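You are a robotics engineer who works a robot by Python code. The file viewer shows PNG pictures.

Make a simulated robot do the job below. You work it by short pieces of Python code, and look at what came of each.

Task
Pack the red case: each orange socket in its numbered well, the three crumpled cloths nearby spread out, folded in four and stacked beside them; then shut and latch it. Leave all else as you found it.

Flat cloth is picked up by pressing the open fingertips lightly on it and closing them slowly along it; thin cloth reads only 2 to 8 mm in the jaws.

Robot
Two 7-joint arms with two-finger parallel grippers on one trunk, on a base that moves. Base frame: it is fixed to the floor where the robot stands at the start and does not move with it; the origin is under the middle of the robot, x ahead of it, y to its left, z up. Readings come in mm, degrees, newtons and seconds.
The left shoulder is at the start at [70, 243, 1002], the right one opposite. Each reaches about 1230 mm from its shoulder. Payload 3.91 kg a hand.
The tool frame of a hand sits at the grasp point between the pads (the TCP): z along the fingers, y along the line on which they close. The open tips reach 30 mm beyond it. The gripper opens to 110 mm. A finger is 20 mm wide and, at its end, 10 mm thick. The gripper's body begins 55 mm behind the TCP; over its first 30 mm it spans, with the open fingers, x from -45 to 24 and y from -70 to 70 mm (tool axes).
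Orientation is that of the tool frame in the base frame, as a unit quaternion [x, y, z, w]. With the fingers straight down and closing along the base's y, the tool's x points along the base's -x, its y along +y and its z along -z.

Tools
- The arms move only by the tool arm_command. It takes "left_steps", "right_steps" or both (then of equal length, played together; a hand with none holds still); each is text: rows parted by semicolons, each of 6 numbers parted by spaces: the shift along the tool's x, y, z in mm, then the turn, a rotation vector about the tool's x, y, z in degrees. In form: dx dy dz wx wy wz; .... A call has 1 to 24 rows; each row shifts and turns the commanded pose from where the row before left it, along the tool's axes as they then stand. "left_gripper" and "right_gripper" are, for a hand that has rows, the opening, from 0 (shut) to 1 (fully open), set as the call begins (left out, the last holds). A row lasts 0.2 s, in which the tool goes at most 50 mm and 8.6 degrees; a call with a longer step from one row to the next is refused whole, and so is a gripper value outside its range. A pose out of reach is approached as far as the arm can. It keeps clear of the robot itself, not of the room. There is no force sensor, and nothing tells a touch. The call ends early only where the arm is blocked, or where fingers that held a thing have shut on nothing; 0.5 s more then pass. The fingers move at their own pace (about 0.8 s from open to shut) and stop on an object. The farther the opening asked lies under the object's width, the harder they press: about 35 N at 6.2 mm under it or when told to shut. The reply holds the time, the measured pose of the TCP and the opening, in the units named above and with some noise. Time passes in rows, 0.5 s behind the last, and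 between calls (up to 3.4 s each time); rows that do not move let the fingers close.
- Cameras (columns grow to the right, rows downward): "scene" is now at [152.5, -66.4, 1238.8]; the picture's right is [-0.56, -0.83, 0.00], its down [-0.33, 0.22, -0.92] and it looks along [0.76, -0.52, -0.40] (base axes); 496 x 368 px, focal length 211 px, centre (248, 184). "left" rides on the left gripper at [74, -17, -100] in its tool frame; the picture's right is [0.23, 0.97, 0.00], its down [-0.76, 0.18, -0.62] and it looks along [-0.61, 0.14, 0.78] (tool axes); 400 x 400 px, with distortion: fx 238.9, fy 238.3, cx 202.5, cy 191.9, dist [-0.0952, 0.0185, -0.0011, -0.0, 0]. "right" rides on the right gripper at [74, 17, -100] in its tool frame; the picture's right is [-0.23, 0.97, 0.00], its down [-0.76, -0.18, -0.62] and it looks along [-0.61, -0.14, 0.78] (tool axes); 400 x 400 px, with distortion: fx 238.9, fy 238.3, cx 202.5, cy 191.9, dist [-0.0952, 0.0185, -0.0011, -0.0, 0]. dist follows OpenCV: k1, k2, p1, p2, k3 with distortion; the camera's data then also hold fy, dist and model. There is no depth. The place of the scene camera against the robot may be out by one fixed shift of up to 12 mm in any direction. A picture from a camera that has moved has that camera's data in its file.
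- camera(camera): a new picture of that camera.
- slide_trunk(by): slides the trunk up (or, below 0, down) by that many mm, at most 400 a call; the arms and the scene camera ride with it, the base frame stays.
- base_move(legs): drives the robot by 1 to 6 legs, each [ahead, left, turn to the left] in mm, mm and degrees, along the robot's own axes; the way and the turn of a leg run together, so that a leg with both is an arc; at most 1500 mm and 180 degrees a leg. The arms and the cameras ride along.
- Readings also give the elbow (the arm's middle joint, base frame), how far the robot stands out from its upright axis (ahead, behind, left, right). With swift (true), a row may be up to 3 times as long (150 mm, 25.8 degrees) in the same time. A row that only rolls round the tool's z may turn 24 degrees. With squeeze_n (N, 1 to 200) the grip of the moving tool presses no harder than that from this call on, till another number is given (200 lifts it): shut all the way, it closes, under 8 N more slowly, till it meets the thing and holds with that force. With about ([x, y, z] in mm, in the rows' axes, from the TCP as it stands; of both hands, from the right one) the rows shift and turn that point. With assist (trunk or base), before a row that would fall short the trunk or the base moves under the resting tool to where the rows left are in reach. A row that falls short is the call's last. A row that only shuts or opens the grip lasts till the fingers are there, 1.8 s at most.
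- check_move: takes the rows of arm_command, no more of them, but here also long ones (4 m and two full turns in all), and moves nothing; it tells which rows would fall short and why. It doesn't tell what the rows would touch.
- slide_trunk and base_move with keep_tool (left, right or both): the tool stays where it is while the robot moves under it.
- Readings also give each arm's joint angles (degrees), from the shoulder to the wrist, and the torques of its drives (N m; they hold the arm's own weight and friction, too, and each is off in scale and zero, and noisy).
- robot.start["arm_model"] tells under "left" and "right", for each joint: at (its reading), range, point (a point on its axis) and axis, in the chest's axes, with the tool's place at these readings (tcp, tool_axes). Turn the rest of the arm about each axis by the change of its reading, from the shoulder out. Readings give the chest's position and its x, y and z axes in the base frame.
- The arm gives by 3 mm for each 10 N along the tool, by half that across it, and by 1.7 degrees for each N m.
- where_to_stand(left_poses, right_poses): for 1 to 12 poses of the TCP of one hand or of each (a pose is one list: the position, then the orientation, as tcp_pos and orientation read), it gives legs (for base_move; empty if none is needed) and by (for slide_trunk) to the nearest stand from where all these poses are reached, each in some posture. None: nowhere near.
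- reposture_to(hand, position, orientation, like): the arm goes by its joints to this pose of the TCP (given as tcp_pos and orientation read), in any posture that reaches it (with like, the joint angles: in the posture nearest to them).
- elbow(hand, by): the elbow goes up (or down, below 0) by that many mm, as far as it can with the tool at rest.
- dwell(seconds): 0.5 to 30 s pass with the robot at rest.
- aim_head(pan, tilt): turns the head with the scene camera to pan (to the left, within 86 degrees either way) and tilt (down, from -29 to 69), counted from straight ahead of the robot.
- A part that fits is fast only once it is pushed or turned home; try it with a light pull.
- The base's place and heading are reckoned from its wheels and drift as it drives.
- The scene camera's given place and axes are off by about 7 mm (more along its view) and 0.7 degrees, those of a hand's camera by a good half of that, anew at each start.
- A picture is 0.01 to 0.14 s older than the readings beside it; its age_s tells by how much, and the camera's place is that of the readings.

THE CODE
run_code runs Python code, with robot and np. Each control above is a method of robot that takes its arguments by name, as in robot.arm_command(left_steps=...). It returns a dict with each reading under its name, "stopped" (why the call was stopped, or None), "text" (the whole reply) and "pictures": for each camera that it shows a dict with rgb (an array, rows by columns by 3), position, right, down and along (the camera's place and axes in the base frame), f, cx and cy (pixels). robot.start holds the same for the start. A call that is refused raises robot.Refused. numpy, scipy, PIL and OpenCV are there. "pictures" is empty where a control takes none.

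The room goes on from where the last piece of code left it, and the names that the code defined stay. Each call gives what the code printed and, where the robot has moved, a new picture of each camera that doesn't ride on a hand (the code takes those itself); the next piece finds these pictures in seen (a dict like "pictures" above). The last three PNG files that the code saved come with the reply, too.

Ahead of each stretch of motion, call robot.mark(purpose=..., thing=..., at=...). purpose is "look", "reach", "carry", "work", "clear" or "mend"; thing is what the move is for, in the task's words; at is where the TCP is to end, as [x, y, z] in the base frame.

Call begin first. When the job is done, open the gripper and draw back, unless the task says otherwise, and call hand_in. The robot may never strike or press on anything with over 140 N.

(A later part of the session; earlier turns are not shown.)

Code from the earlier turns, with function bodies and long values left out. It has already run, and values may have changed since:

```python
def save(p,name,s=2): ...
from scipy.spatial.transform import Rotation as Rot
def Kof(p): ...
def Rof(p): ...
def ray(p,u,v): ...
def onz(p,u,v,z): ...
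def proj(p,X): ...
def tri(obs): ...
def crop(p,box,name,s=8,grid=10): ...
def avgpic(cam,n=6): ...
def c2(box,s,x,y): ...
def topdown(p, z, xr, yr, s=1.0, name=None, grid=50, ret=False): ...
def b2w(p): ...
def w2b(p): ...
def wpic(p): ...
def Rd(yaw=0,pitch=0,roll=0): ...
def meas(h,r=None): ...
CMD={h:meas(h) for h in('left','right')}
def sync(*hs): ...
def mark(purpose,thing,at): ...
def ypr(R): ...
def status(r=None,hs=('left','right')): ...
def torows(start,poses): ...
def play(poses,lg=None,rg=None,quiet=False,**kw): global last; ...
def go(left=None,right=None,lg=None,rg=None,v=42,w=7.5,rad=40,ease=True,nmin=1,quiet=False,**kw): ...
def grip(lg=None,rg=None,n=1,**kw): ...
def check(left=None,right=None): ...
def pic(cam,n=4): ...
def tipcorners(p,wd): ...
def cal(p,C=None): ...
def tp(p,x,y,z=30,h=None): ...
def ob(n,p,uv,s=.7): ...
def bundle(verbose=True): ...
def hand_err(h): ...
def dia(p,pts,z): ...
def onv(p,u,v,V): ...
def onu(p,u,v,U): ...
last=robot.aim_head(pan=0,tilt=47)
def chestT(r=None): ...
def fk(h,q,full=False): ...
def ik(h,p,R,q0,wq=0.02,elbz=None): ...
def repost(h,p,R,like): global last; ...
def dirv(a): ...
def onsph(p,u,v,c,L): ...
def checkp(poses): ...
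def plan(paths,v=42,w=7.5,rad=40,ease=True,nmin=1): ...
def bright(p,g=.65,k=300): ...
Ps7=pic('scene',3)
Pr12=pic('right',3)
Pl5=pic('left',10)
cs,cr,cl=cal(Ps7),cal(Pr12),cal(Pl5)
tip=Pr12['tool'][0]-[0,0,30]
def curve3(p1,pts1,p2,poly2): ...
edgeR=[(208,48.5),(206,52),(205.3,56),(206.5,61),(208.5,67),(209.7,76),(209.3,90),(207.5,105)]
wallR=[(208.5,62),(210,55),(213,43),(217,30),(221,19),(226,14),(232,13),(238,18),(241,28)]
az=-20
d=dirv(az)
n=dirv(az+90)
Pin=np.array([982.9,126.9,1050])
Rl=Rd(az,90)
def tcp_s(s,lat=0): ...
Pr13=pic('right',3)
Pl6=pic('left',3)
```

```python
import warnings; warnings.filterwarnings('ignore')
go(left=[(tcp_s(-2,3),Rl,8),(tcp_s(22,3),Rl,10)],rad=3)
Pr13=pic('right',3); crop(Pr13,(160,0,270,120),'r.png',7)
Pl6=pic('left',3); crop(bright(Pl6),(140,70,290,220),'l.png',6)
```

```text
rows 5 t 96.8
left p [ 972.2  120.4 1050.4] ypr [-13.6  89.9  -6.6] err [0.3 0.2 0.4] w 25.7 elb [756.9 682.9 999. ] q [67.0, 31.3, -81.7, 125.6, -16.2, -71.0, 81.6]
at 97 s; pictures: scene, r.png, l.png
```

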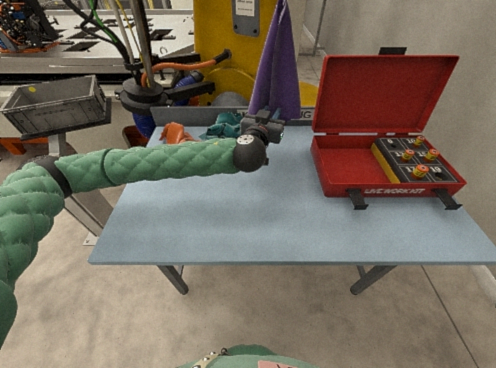

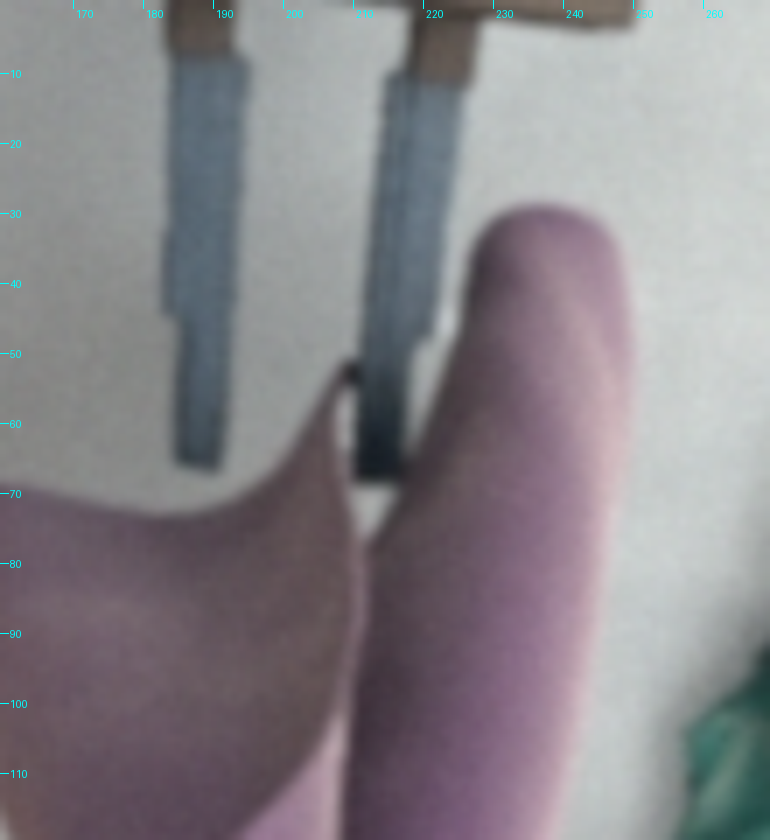

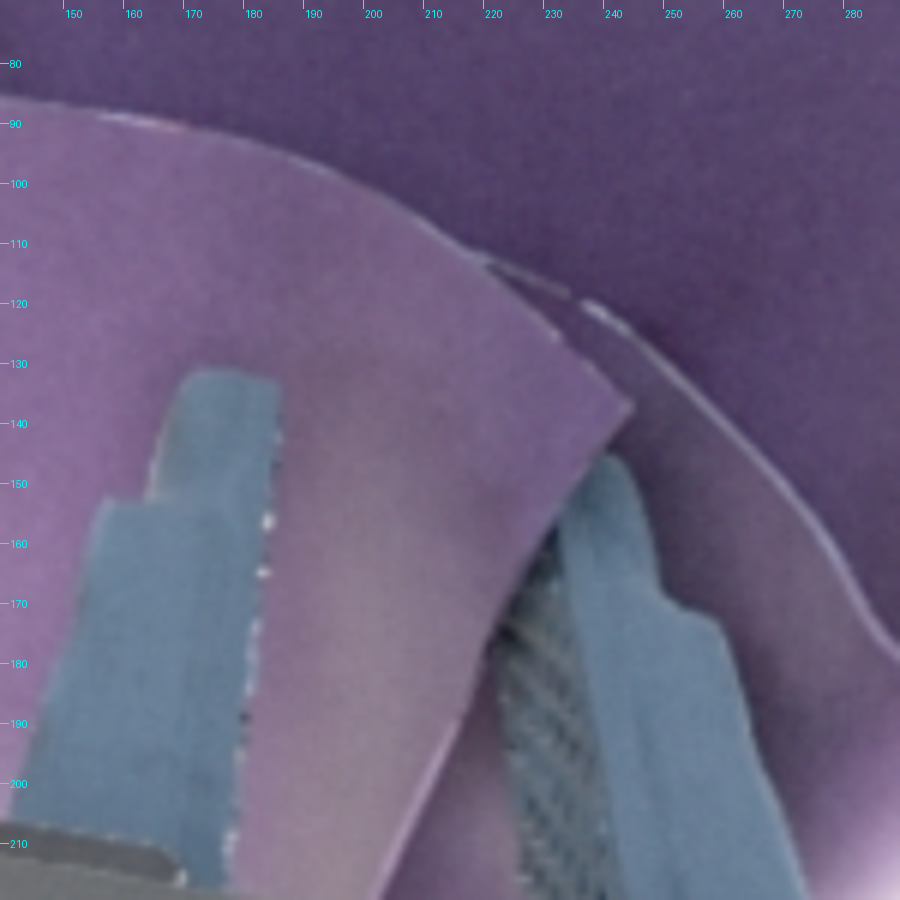

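```python
mark('work','purple cloth',CMD['left'][0])
grip(lg=0,squeeze_n=25)
def T(tip,R,*sp): return (np.array(tip,float)-R.apply([0,0,30]),R,*sp)
pl_=plan({'left':[T([905,195,1130],Rd(-50,48)),T([880,300,1215],Rd(-90))],'right':[T([945,75,1285],Rd(-48)),T([880,52,1215],Rd(-95))]},v=35,ease='soft',rad=70)
def tipof(x): return x[0]+x[1].apply([0,0,30])
print([round(float(np.linalg.norm(tipof(a)-tipof(b)))) for a,b in zip(pl_['left'],pl_['right'])], np.linalg.norm(tipof(CMD['left'])-tipof(CMD['right'])))
checkp(pl_)
Pl6=pic('left',3); crop(bright(Pl6),(140,70,290,220),'l.png',5)
```

```text
rows 1 t 98.0
left p [ 972.8  120.1 1049.9] ypr [-13.5  89.8  -6.5] err [ 0.8 -0.1 -0.1] w 1.9 elb [756.8 682.  998. ] q [67.0, 31.3, -81.6, 125.5, -15.9, -71.0, 81.5]
[257, 252, 244, 235, 224, 215, 207, 200, 195, 193, 192, 193, 196, 202, 210, 221, 231, 239, 245, 248] 260.092829237726
every row is in reach
at 99 s; pictures: scene, l.png
```

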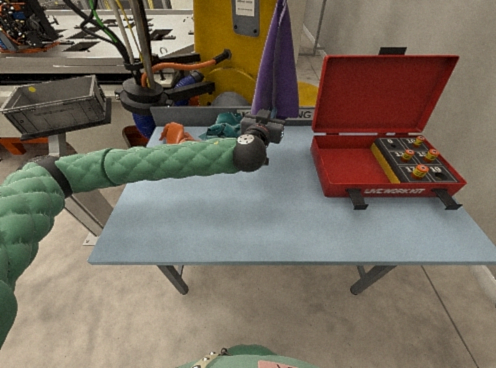

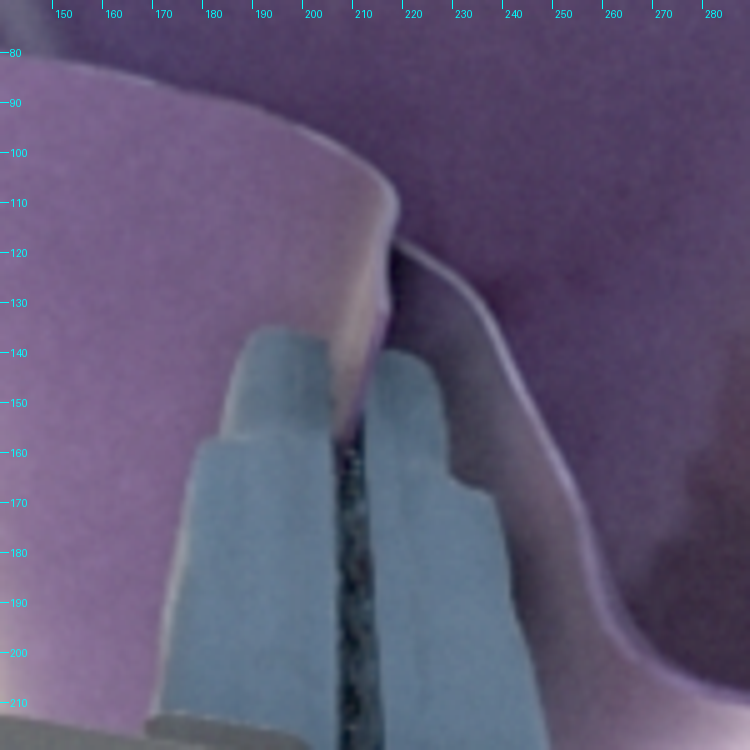

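```python
mark('work','purple cloth',[880,300,1245])
play(pl_)
Ps8=pic('scene',1); crop(bright(Ps8),(150,10,350,230),'a.png',5)
```

```text
rows 20 t 103.5
left p [ 880.7  299.8 1245.1] ypr [-90.1   0.3  -0.2] err [ 0.7 -0.2  0.1] w 1.9 elb [ 707.4  764.5 1344. ] q [111.8, 41.8, -86.0, 114.6, 112.5, -99.3, -15.2]
right p [ 880.4   51.3 1244.9] ypr [-94.9  -0.1  -0.2] err [ 0.4 -0.7 -0.1] w 2.8 elb [ 662.6 -404.8 1414. ] q [125.3, 44.2, -102.2, 115.7, 117.7, -90.9, 164.4]
at 104 s; pictures: scene, a.png
```

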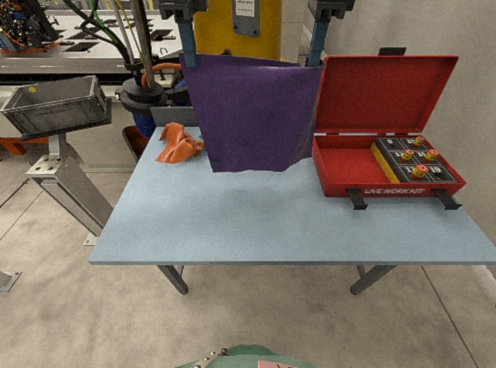

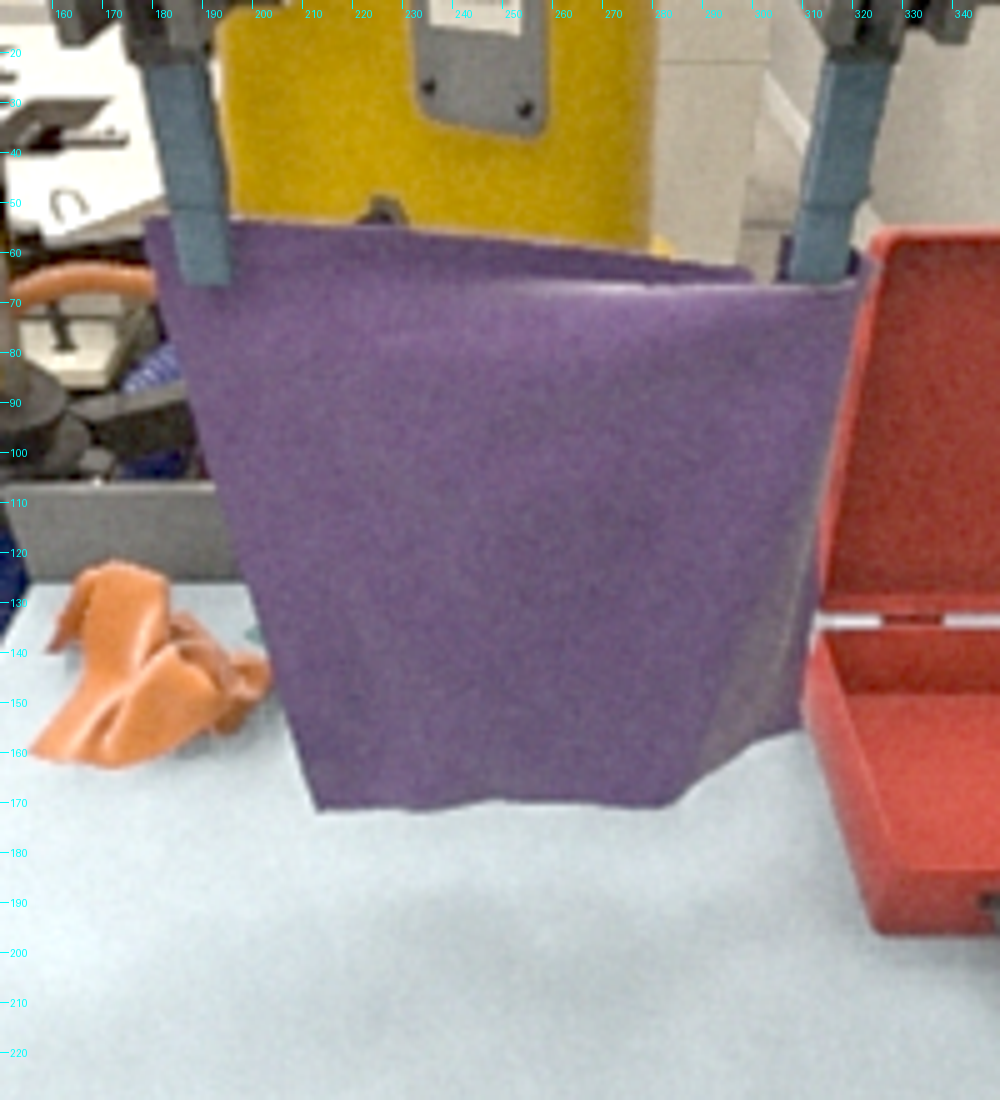

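```python
Ps8=pic('scene',3); cs=cal(Ps8)
print(onu(cs,178.5,53,880),onu(cs,213,171.5,880),onv(cs,213,171.5,320))
def tilt(R,deg): return Rot.from_euler('y',-deg,degrees=True)*R   # + : fingers point to +u
vl,vr=320,73
wl_=[T([690,vl,1165],Rd(-90)),T([745,vl,1105],Rd(-90),30),T([1000,vl,853],tilt(Rd(-90),-20),30)]
wr_=[T([690,vr,1165],Rd(-76)),T([745,vr,1105],Rd(-82),30),T([1000,vr,853],tilt(Rd(-105),-20),30)]
pl_=plan({'left':wl_,'right':wr_},v=32,ease='soft',rad=40); print(len(pl_['left']))
for h in pl_:
    q=last[h+'_joint angles']
    for p,R in pl_[h][::3]+pl_[h][-1:]:
        q,e1,e2,el=ik(h,p,R,q); print(h,p,q,e1,e2)
checkp(pl_)
```

```text
[ 880.   322.7 1235.5] [880.  295.4 903.8] [984.8 320.  800.7]
25
left [ 874.   300.6 1243.4] [111.4  41.4 -86.4 114.5 112.1 -99.2 -15.1] 0.0 0.0
left [ 820.3  306.3 1229.3] [111.8  44.  -86.  121.9 113.6 -97.8 -10.5] 0.0 0.0
left [ 730.7  315.7 1205.7] [112.8  47.6 -85.  133.4 116.2 -95.1  -2.8] 0.0 0.0
left [ 737.5  320.  1143.7] [108.5  48.6 -88.4 135.8 109.5 -92.1  -2.8] 0.0 0.0
left [ 799.9  320.  1082.5] [102.7  47.2 -92.7 128.8 104.9 -90.6  -9.1] 0.0 0.0
left [ 863.   320.  1022.1] [ 97.7  44.7 -95.7 119.7 103.1 -89.6 -16.1] 0.0 0.0
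left [926.1 320.  961.7] [ 93.2  41.1 -97.8 109.  102.9 -89.3 -23.5] 0.0 0.0
left [985.  320.  905.3] [ 89.2  36.8 -99.1  97.4 103.7 -89.8 -30.9] 0.0 0.0
left [1010.3  320.   881.2] [ 87.6  34.6 -99.6  91.9 104.2 -90.4 -34.2] 0.0 0.0
left [1010.3  320.   881.2] [ 87.6  34.6 -99.6  91.9 104.2 -90.4 -34.2] 0.0 0.0
right [ 874.    52.7 1243.4] [ 124.7   44.4 -102.5  115.7  117.2  -90.6  163.7] 0.0 0.0
right [ 820.3   58.6 1229.3] [ 125.1   46.1 -101.4  122.8  117.9  -89.2  163.6] 0.0 0.0
right [ 730.7   68.5 1205.7] [125.7  47.6 -99.1 133.8 119.4 -86.5 163.9] 0.0 0.0
right [ 737.5   73.  1143.7] [ 121.6   46.9 -102.7  135.9  112.7  -82.5  166.7] 0.0 0.0
right [ 799.9   73.  1082.5] [ 115.8   44.7 -107.4  128.8  109.   -81.   166.5] 0.0 0.0
right [ 863.    73.  1022.1] [ 110.3   41.7 -110.7  119.8  108.3  -80.1  165.1] 0.0 0.0
right [926.1  73.  961.7] [ 104.8   38.1 -112.7  109.1  109.5  -79.7  162.9] 0.0 0.0
right [985.   73.  905.3] [  99.6   34.  -113.7   97.6  111.8  -80.4  160.2] 0.0 0.0
right [1010.3   73.   881.2] [  97.3   32.  -113.9   92.2  113.   -81.   158.9] 0.0 0.0
right [1010.3   73.   881.2] [  97.3   32.  -113.9   92.2  113.   -81.   158.9] 0.0 0.0
every row is in reach
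at 106 s; pictures: scene
```

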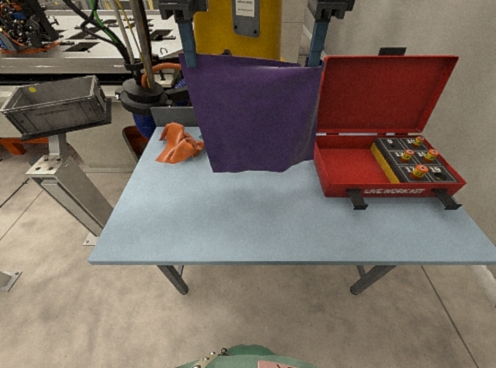

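```python
wl_=[T([665,vl,1172],Rd(-90),40),T([735,vl,1105],Rd(-90),32),T([1008,vl,853],tilt(Rd(-90),-20),35)]
wr_=[T([665,vr,1172],Rd(-72),40),T([735,vr,1105],Rd(-80),32),T([1008,vr,853],tilt(Rd(-105),-20),35)]
pl_=plan({'left':wl_,'right':wr_},v=40,ease='soft',rad=40); print(len(pl_['left']))
mark('work','purple cloth',wl_[-1][0])
play(pl_)
Ps8=pic('scene',3); crop(bright(Ps8),(150,90,350,270),'a.png',5)
```

```text
23
rows 23 t 110.9
left p [1018.3  319.7  881. ] ypr [-90.1   0.  -20. ] err [ 0.1 -0.3 -0.2] w 1.9 elb [ 774.7  712.9 1159. ] q [88.3, 35.0, -99.2, 92.6, 104.2, -90.5, -34.1]
right p [1018.3   72.7  880.9] ypr [-104.1    5.1  -19.4] err [-0.  -0.3 -0.3] w 2.8 elb [ 794.1 -310.1 1235. ] q [98.5, 32.0, -114.2, 92.8, 113.3, -81.0, 159.3]
at 111 s; pictures: scene, a.png
```

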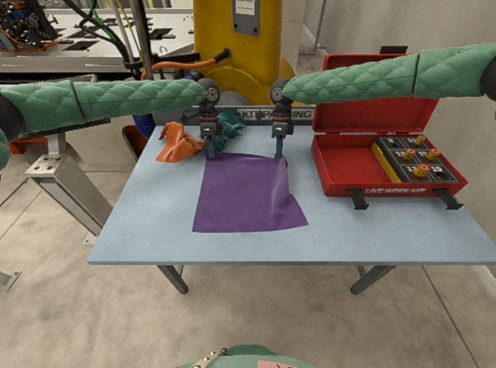

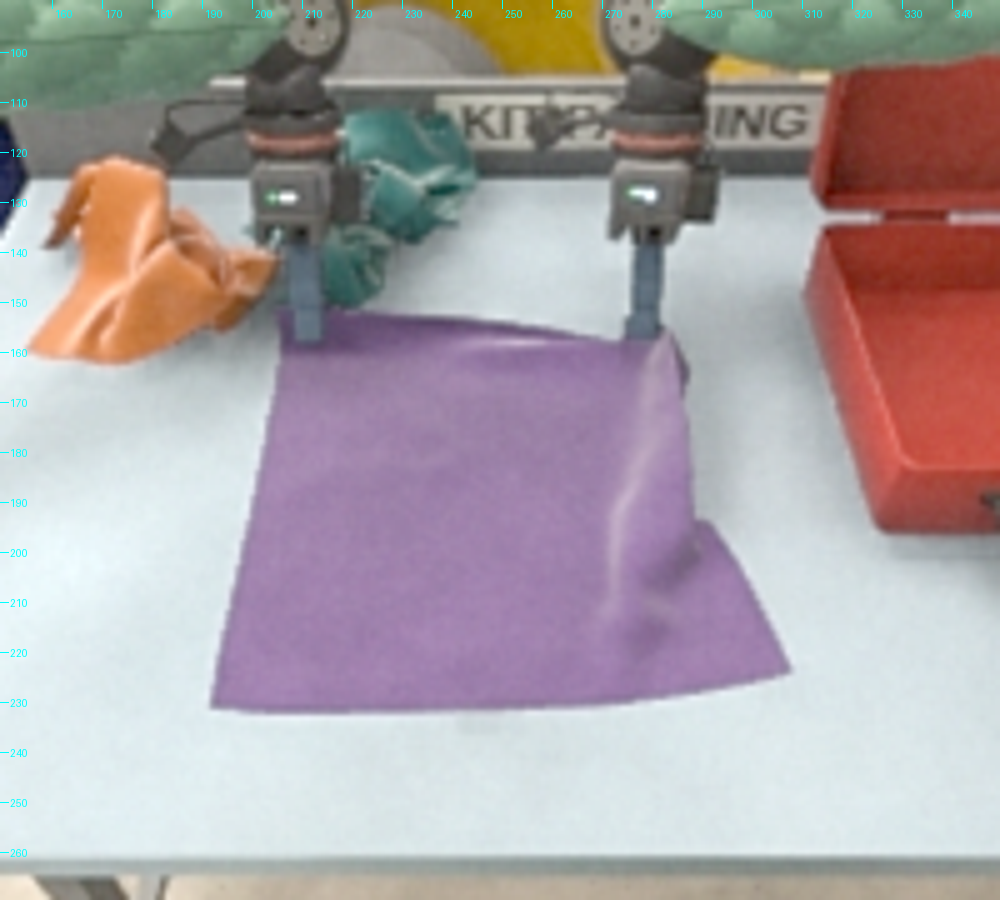

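```python
P1=pic('right',3); crop(bright(P1),(0,0,400,280),'r.png',3,20)
P2=pic('left',3); crop(bright(P2),(0,0,400,280),'l.png',3,20)
topdown(bright(cal(Ps8)),841,(640,1100),(-80,420),2,'a.png',grid=20)
```

```text
at 111 s; pictures: r.png, l.png, a.png
```

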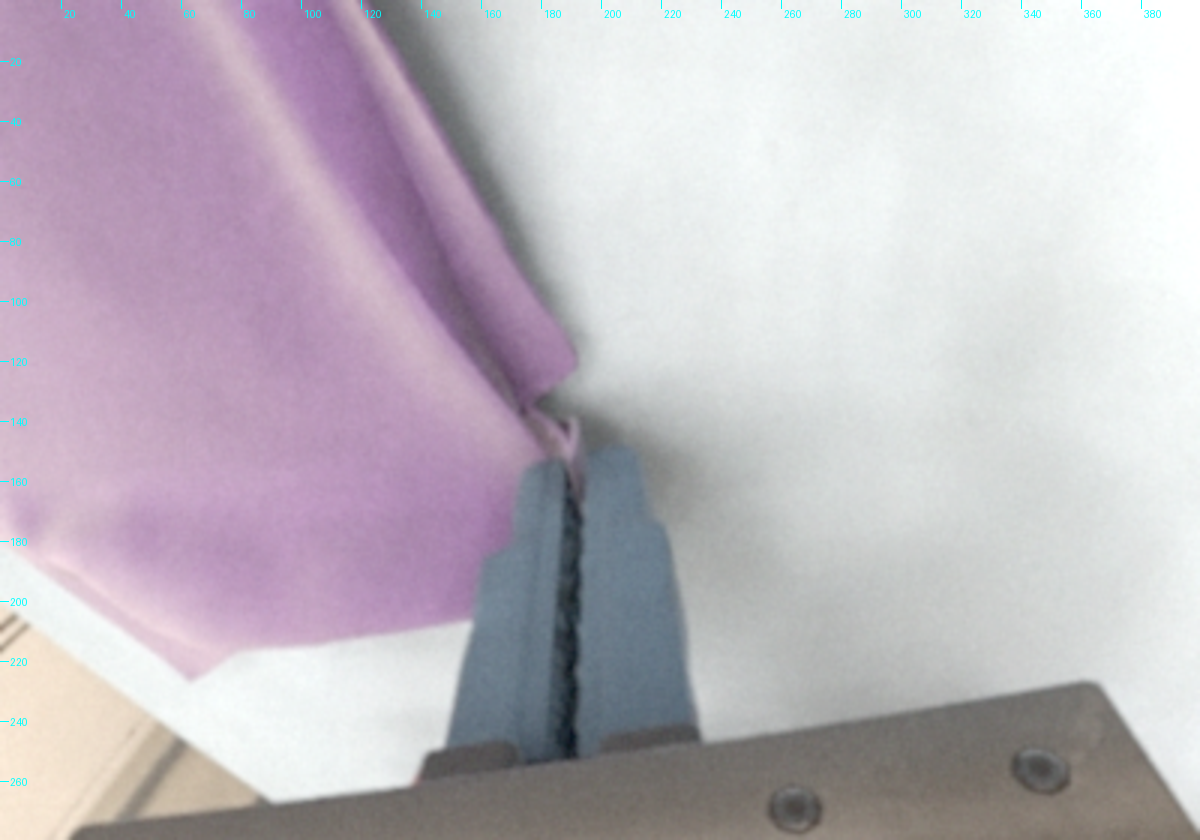

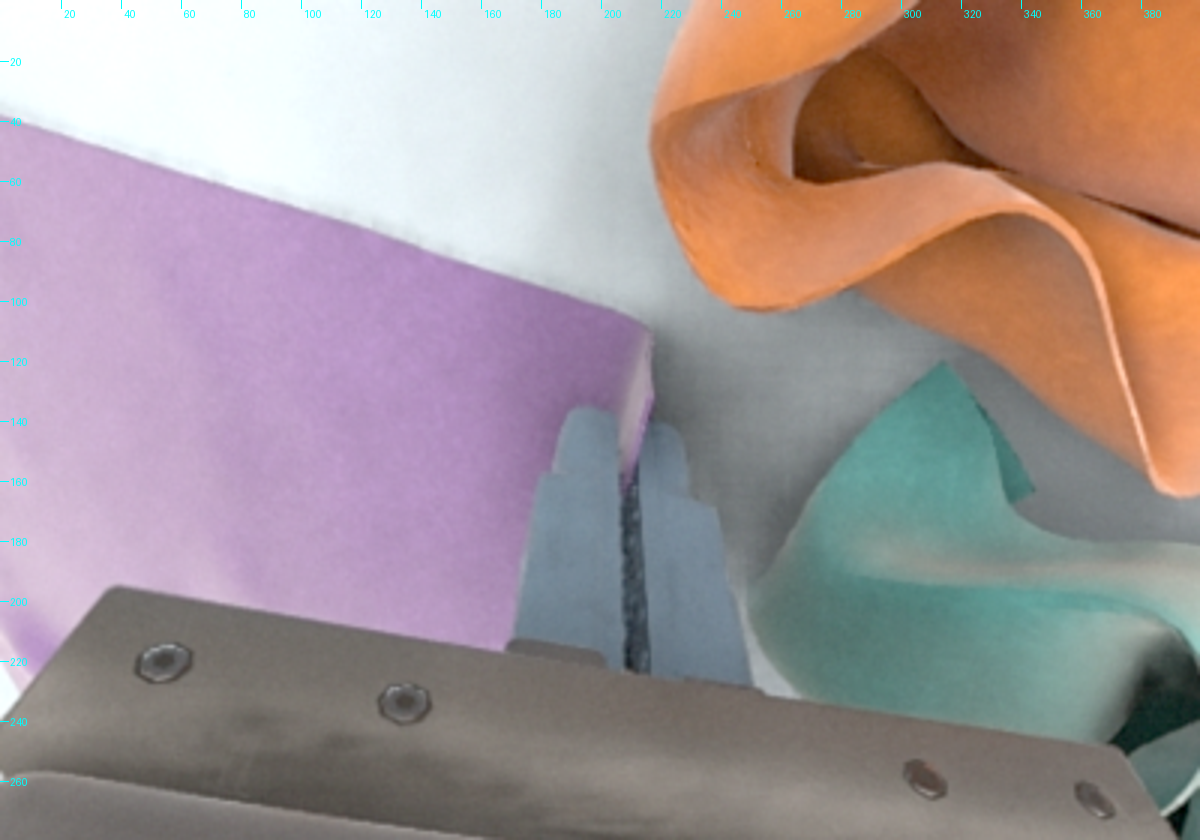

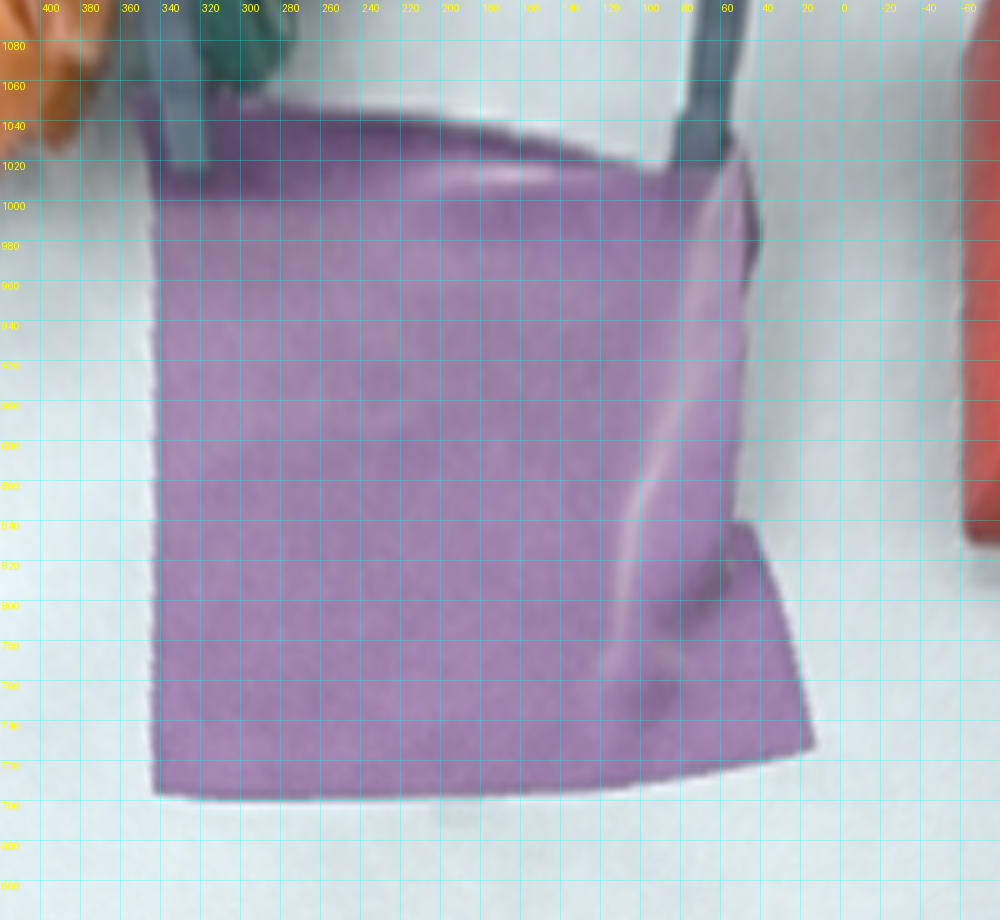

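```python
p0,Rr=CMD['right']
tg=np.array([1000,50,990.])
mark('clear','purple cloth',tg)
grip(rg=40,quiet=True)
go(right=[(p0+[8,-5,45],Rr,25),(tg,Rd(-70),30)])
P1=pic('right',3); crop(bright(P1),(0,0,400,280),'r.png',3,20)
Ps8=pic('scene',3); topdown(bright(cal(Ps8)),841,(640,1100),(-80,420),2,'a.png',grid=20)
```

```text
rows 9 t 113.9
right p [999.9  49.1 989.3] ypr [-70.1  -0.    0. ] err [-0.1 -0.9 -0.7] w 39.7 elb [ 743.  -374.3 1293. ] q [106.4, 40.1, -110.5, 107.2, 98.7, -76.9, 134.6]
at 114 s; pictures: scene, r.png, a.png
```

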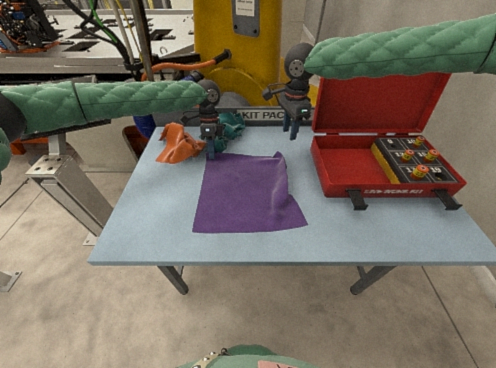

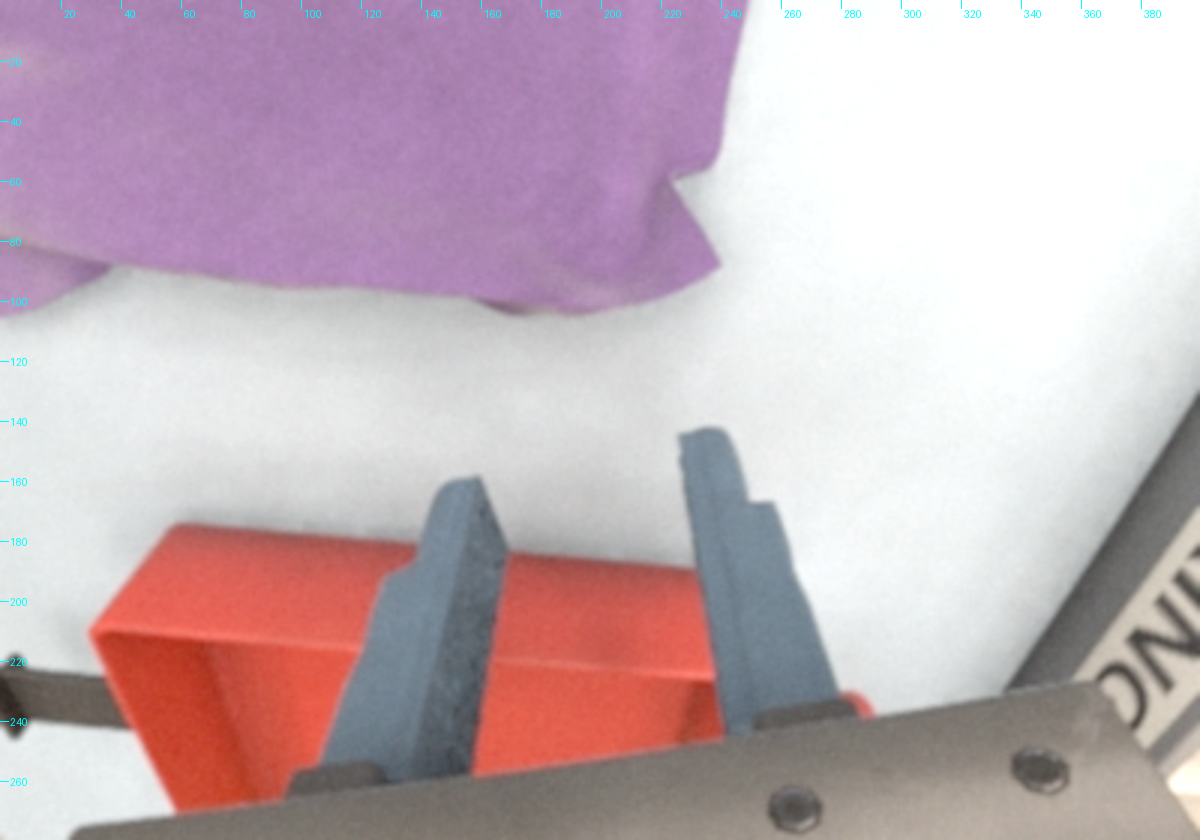

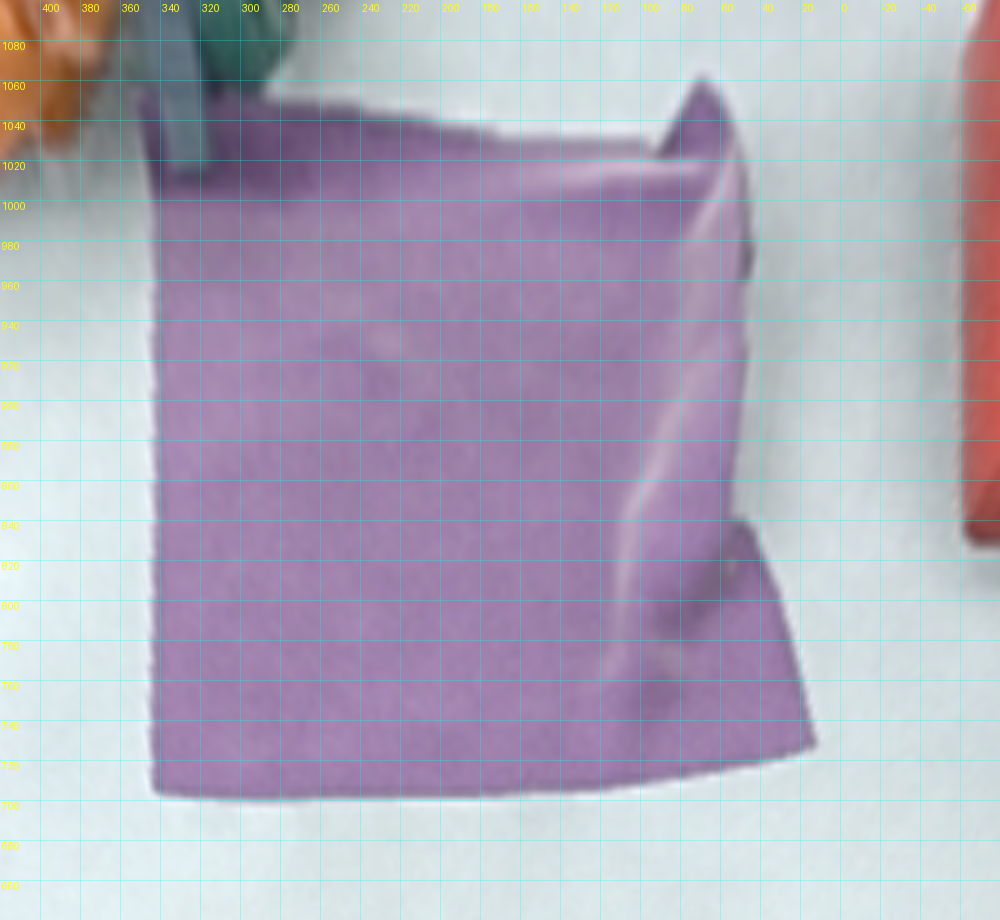

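```python
P1=pic('right',8); Ps8=pic('scene',8)
crop(bright(P1),(140,30,260,120),'r.png',8); crop(bright(Ps8),(255,140,305,180),'a.png',16)
cs=cal(Ps8); cr=cal(P1)
uv=proj(cs,[1061.5,69,841])[0]; print(uv,tri([(cs,*uv),(cr,240,88)]))
uv=proj(cs,[1022,91,841])[0]; print(uv,tri([(cs,*uv),(cr,223.5,59)]))
uv=proj(cs,[840,54,841])[0]; print(uv,tri([(cs,*uv),(cr,36,88)]))
topdown(bright(cr),845,(900,1100),(0,160),5,'b.png',grid=20)
```

```text
[277.3 150.6] (array([1037.1,   72.8,  860.9]), [0.4, 0.4])
[272.5 157.2] (array([1020.1,   91.5,  842.6]), [0.2, 0.2])
[288.1 194. ] (array([838.4,  51.4, 844.2]), [3.2, 3.2])
at 114 s; pictures: r.png, a.png, b.png
```

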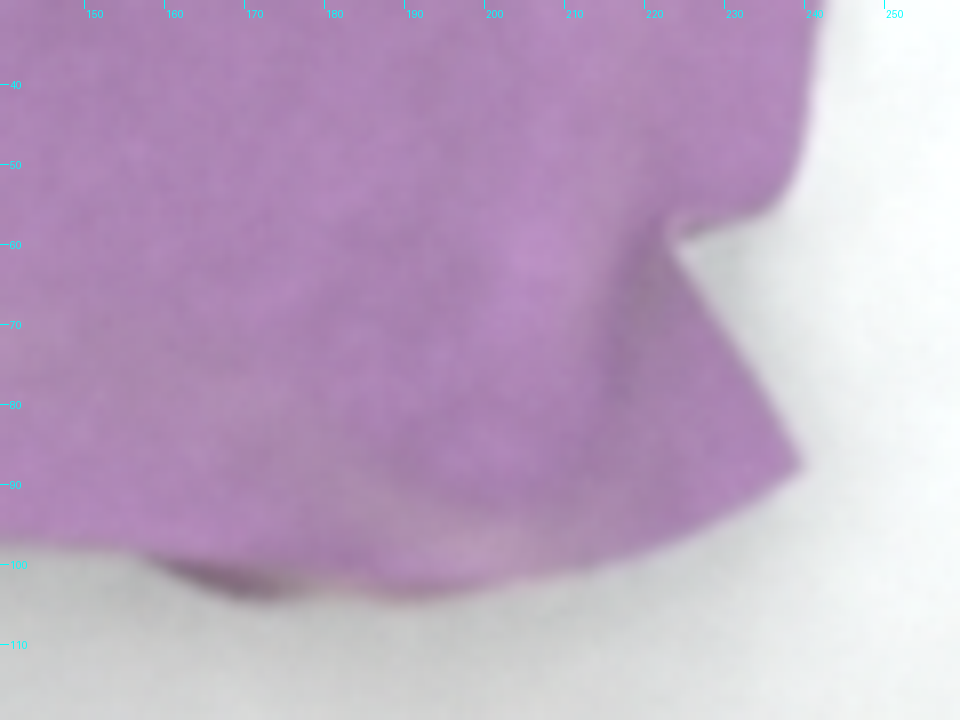

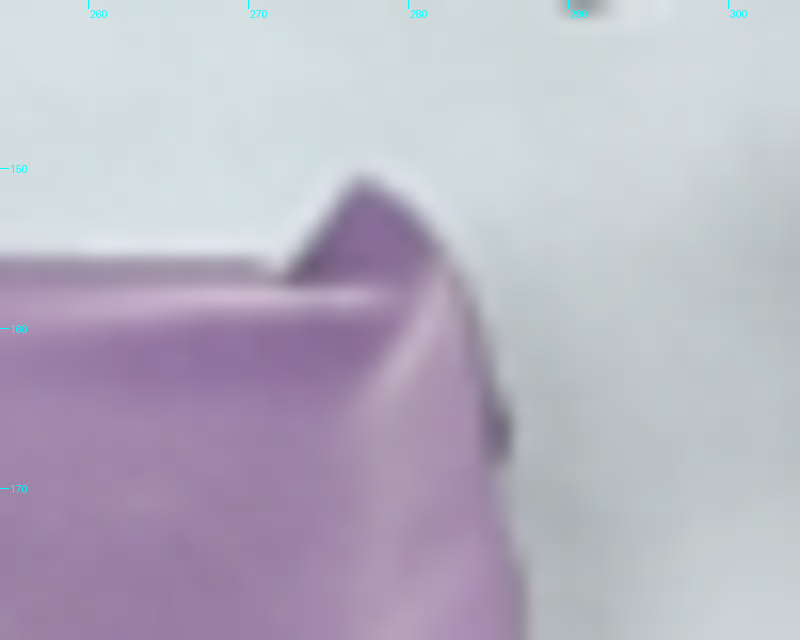

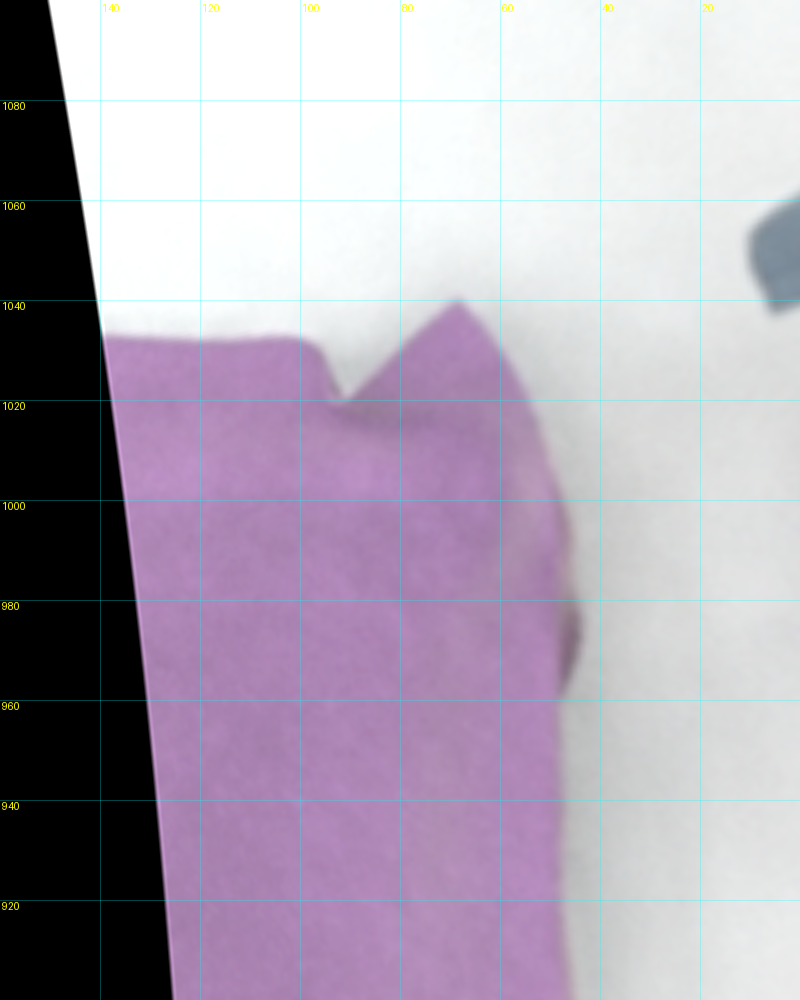

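```python
tg=np.array([1031,72,869.5])
mark('reach','purple cloth',tg)
go(right=[(np.array([1010,58,965.]),Rd(10)),(tg+[0,0,45],Rd(86)),(tg,Rd(90),14)],rg=28,w=8.4,rad=10)
P1=pic('right',3); crop(bright(P1),(100,60,300,260),'r.png',5)
```

```text
rows 23 t 118.9
right p [1031.1   71.2  872.4] ypr [90.   0.2 -0. ] err [ 0.1 -0.8  2.9] w 27.6 elb [ 776.8 -344.2 1211. ] q [95.2, 36.2, -108.9, 100.6, 90.8, -73.3, -25.9]
at 119 s; pictures: scene, r.png
```

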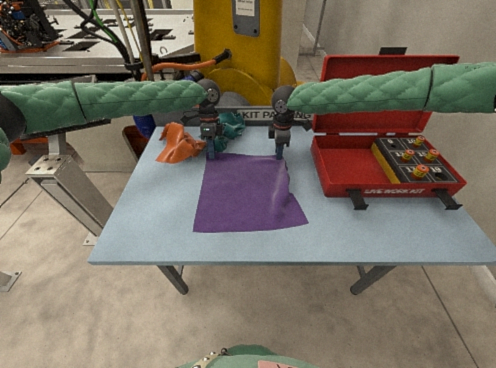

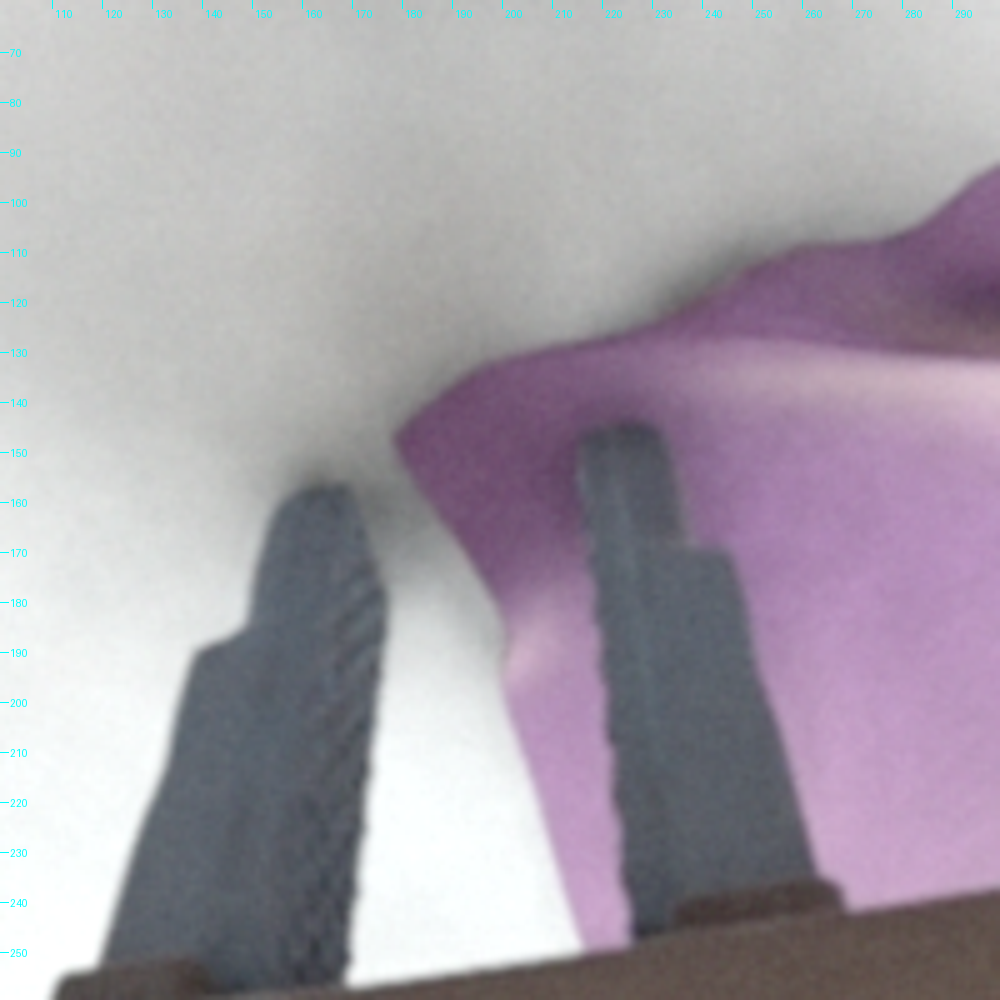

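```python
cr=cal(P1); cs=cal(pic('scene',6))
for z in (841,850,858): print(z,[onz(cr,*uv,z) for uv in [(178.5,147),(199,180),(201,198),(216,249),(196,133),(235,123)]])
crop(bright(cs),(255,140,305,180),'a.png',16)
topdown(bright(cr),842,(920,1080),(0,160),5,'b.png',grid=20)
```

```text
841 [array([1037.9,   58.1,  841. ]), array([1031.7,   84.9,  841. ]), array([1034. ,  100.6,  841. ]), array([1034.7,  160.9,  841. ]), array([1025.6,   51.6,  841. ]), array([1002.8,   50.6,  841. ])]
850 [array([1035.9,   53.4,  850. ]), array([1030.1,   78.4,  850. ]), array([1032.3,   93. ,  850. ]), array([1032.9,  148.9,  850. ]), array([1024.4,   47.5,  850. ]), array([1003.3,   46.5,  850. ])]
858 [array([1034.1,   49.3,  858. ]), array([1028.8,   72.6,  858. ]), array([1030.7,   86.2,  858. ]), array([1031.4,  138.4,  858. ]), array([1023.4,   43.8,  858. ]), array([1003.7,   42.9,  858. ])]
at 119 s; pictures: a.png, b.png
```

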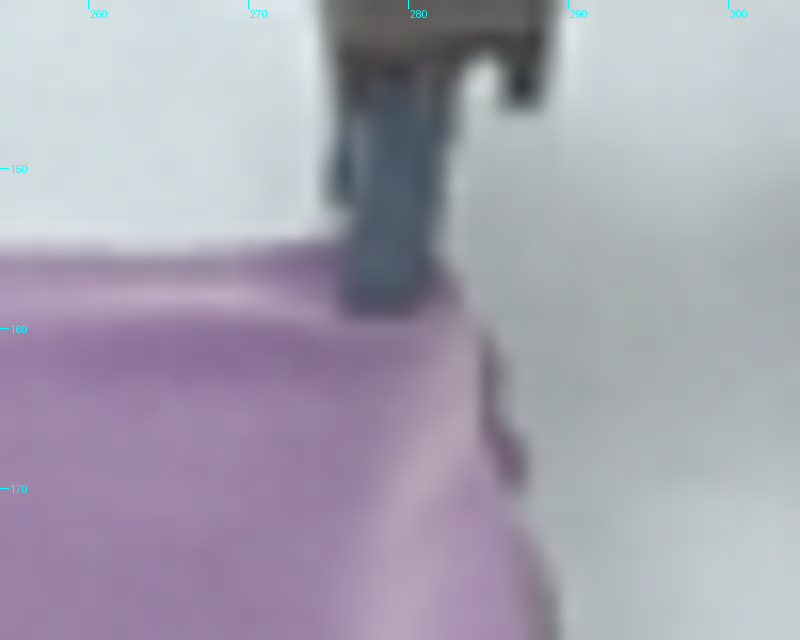

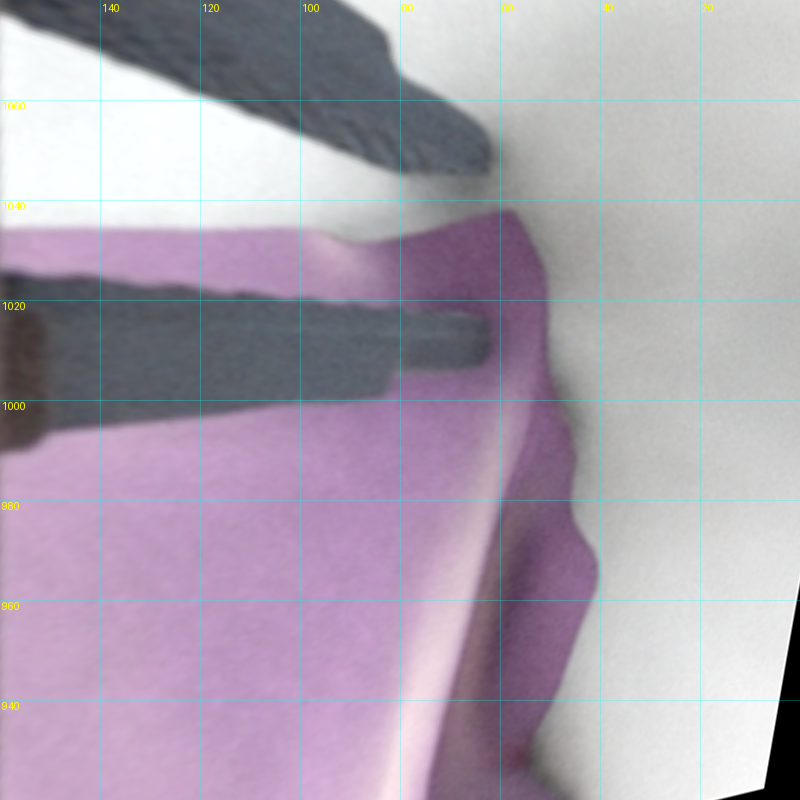

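```python
mark('work','purple cloth',[1022,52,915])
grip(rg=0,squeeze_n=25)
P1=pic('right',2); crop(bright(P1),(100,60,300,260),'r.png',4)
go(right=[(np.array([1026,66,900.]),Rd(90),14),(np.array([1020,54,915.]),Rd(90),14)],rad=10)
P1=pic('right',3); crop(bright(P1),(0,0,400,280),'b.png',3,20)
Ps8=pic('scene',4); crop(bright(Ps8),(180,120,330,250),'a.png',7)
```

```text
rows 1 t 120.2
right p [1031.2   71.6  872.4] ypr [89.9 -0.1  0.3] err [ 0.2 -0.4  2.9] w 1.9 elb [ 777.1 -342.3 1210. ] q [95.1, 36.1, -108.8, 100.4, 90.9, -73.6, -25.9]
rows 5 t 121.7
right p [1018.8   56.3  914.9] ypr [90.1  0.4 -0.3] err [-1.2  2.3 -0.1] w 1.9 elb [ 761.1 -365.5 1231. ] q [97.9, 39.0, -107.7, 103.8, 92.5, -75.4, -25.9]
at 122 s; pictures: scene, r.png, b.png, a.png
```

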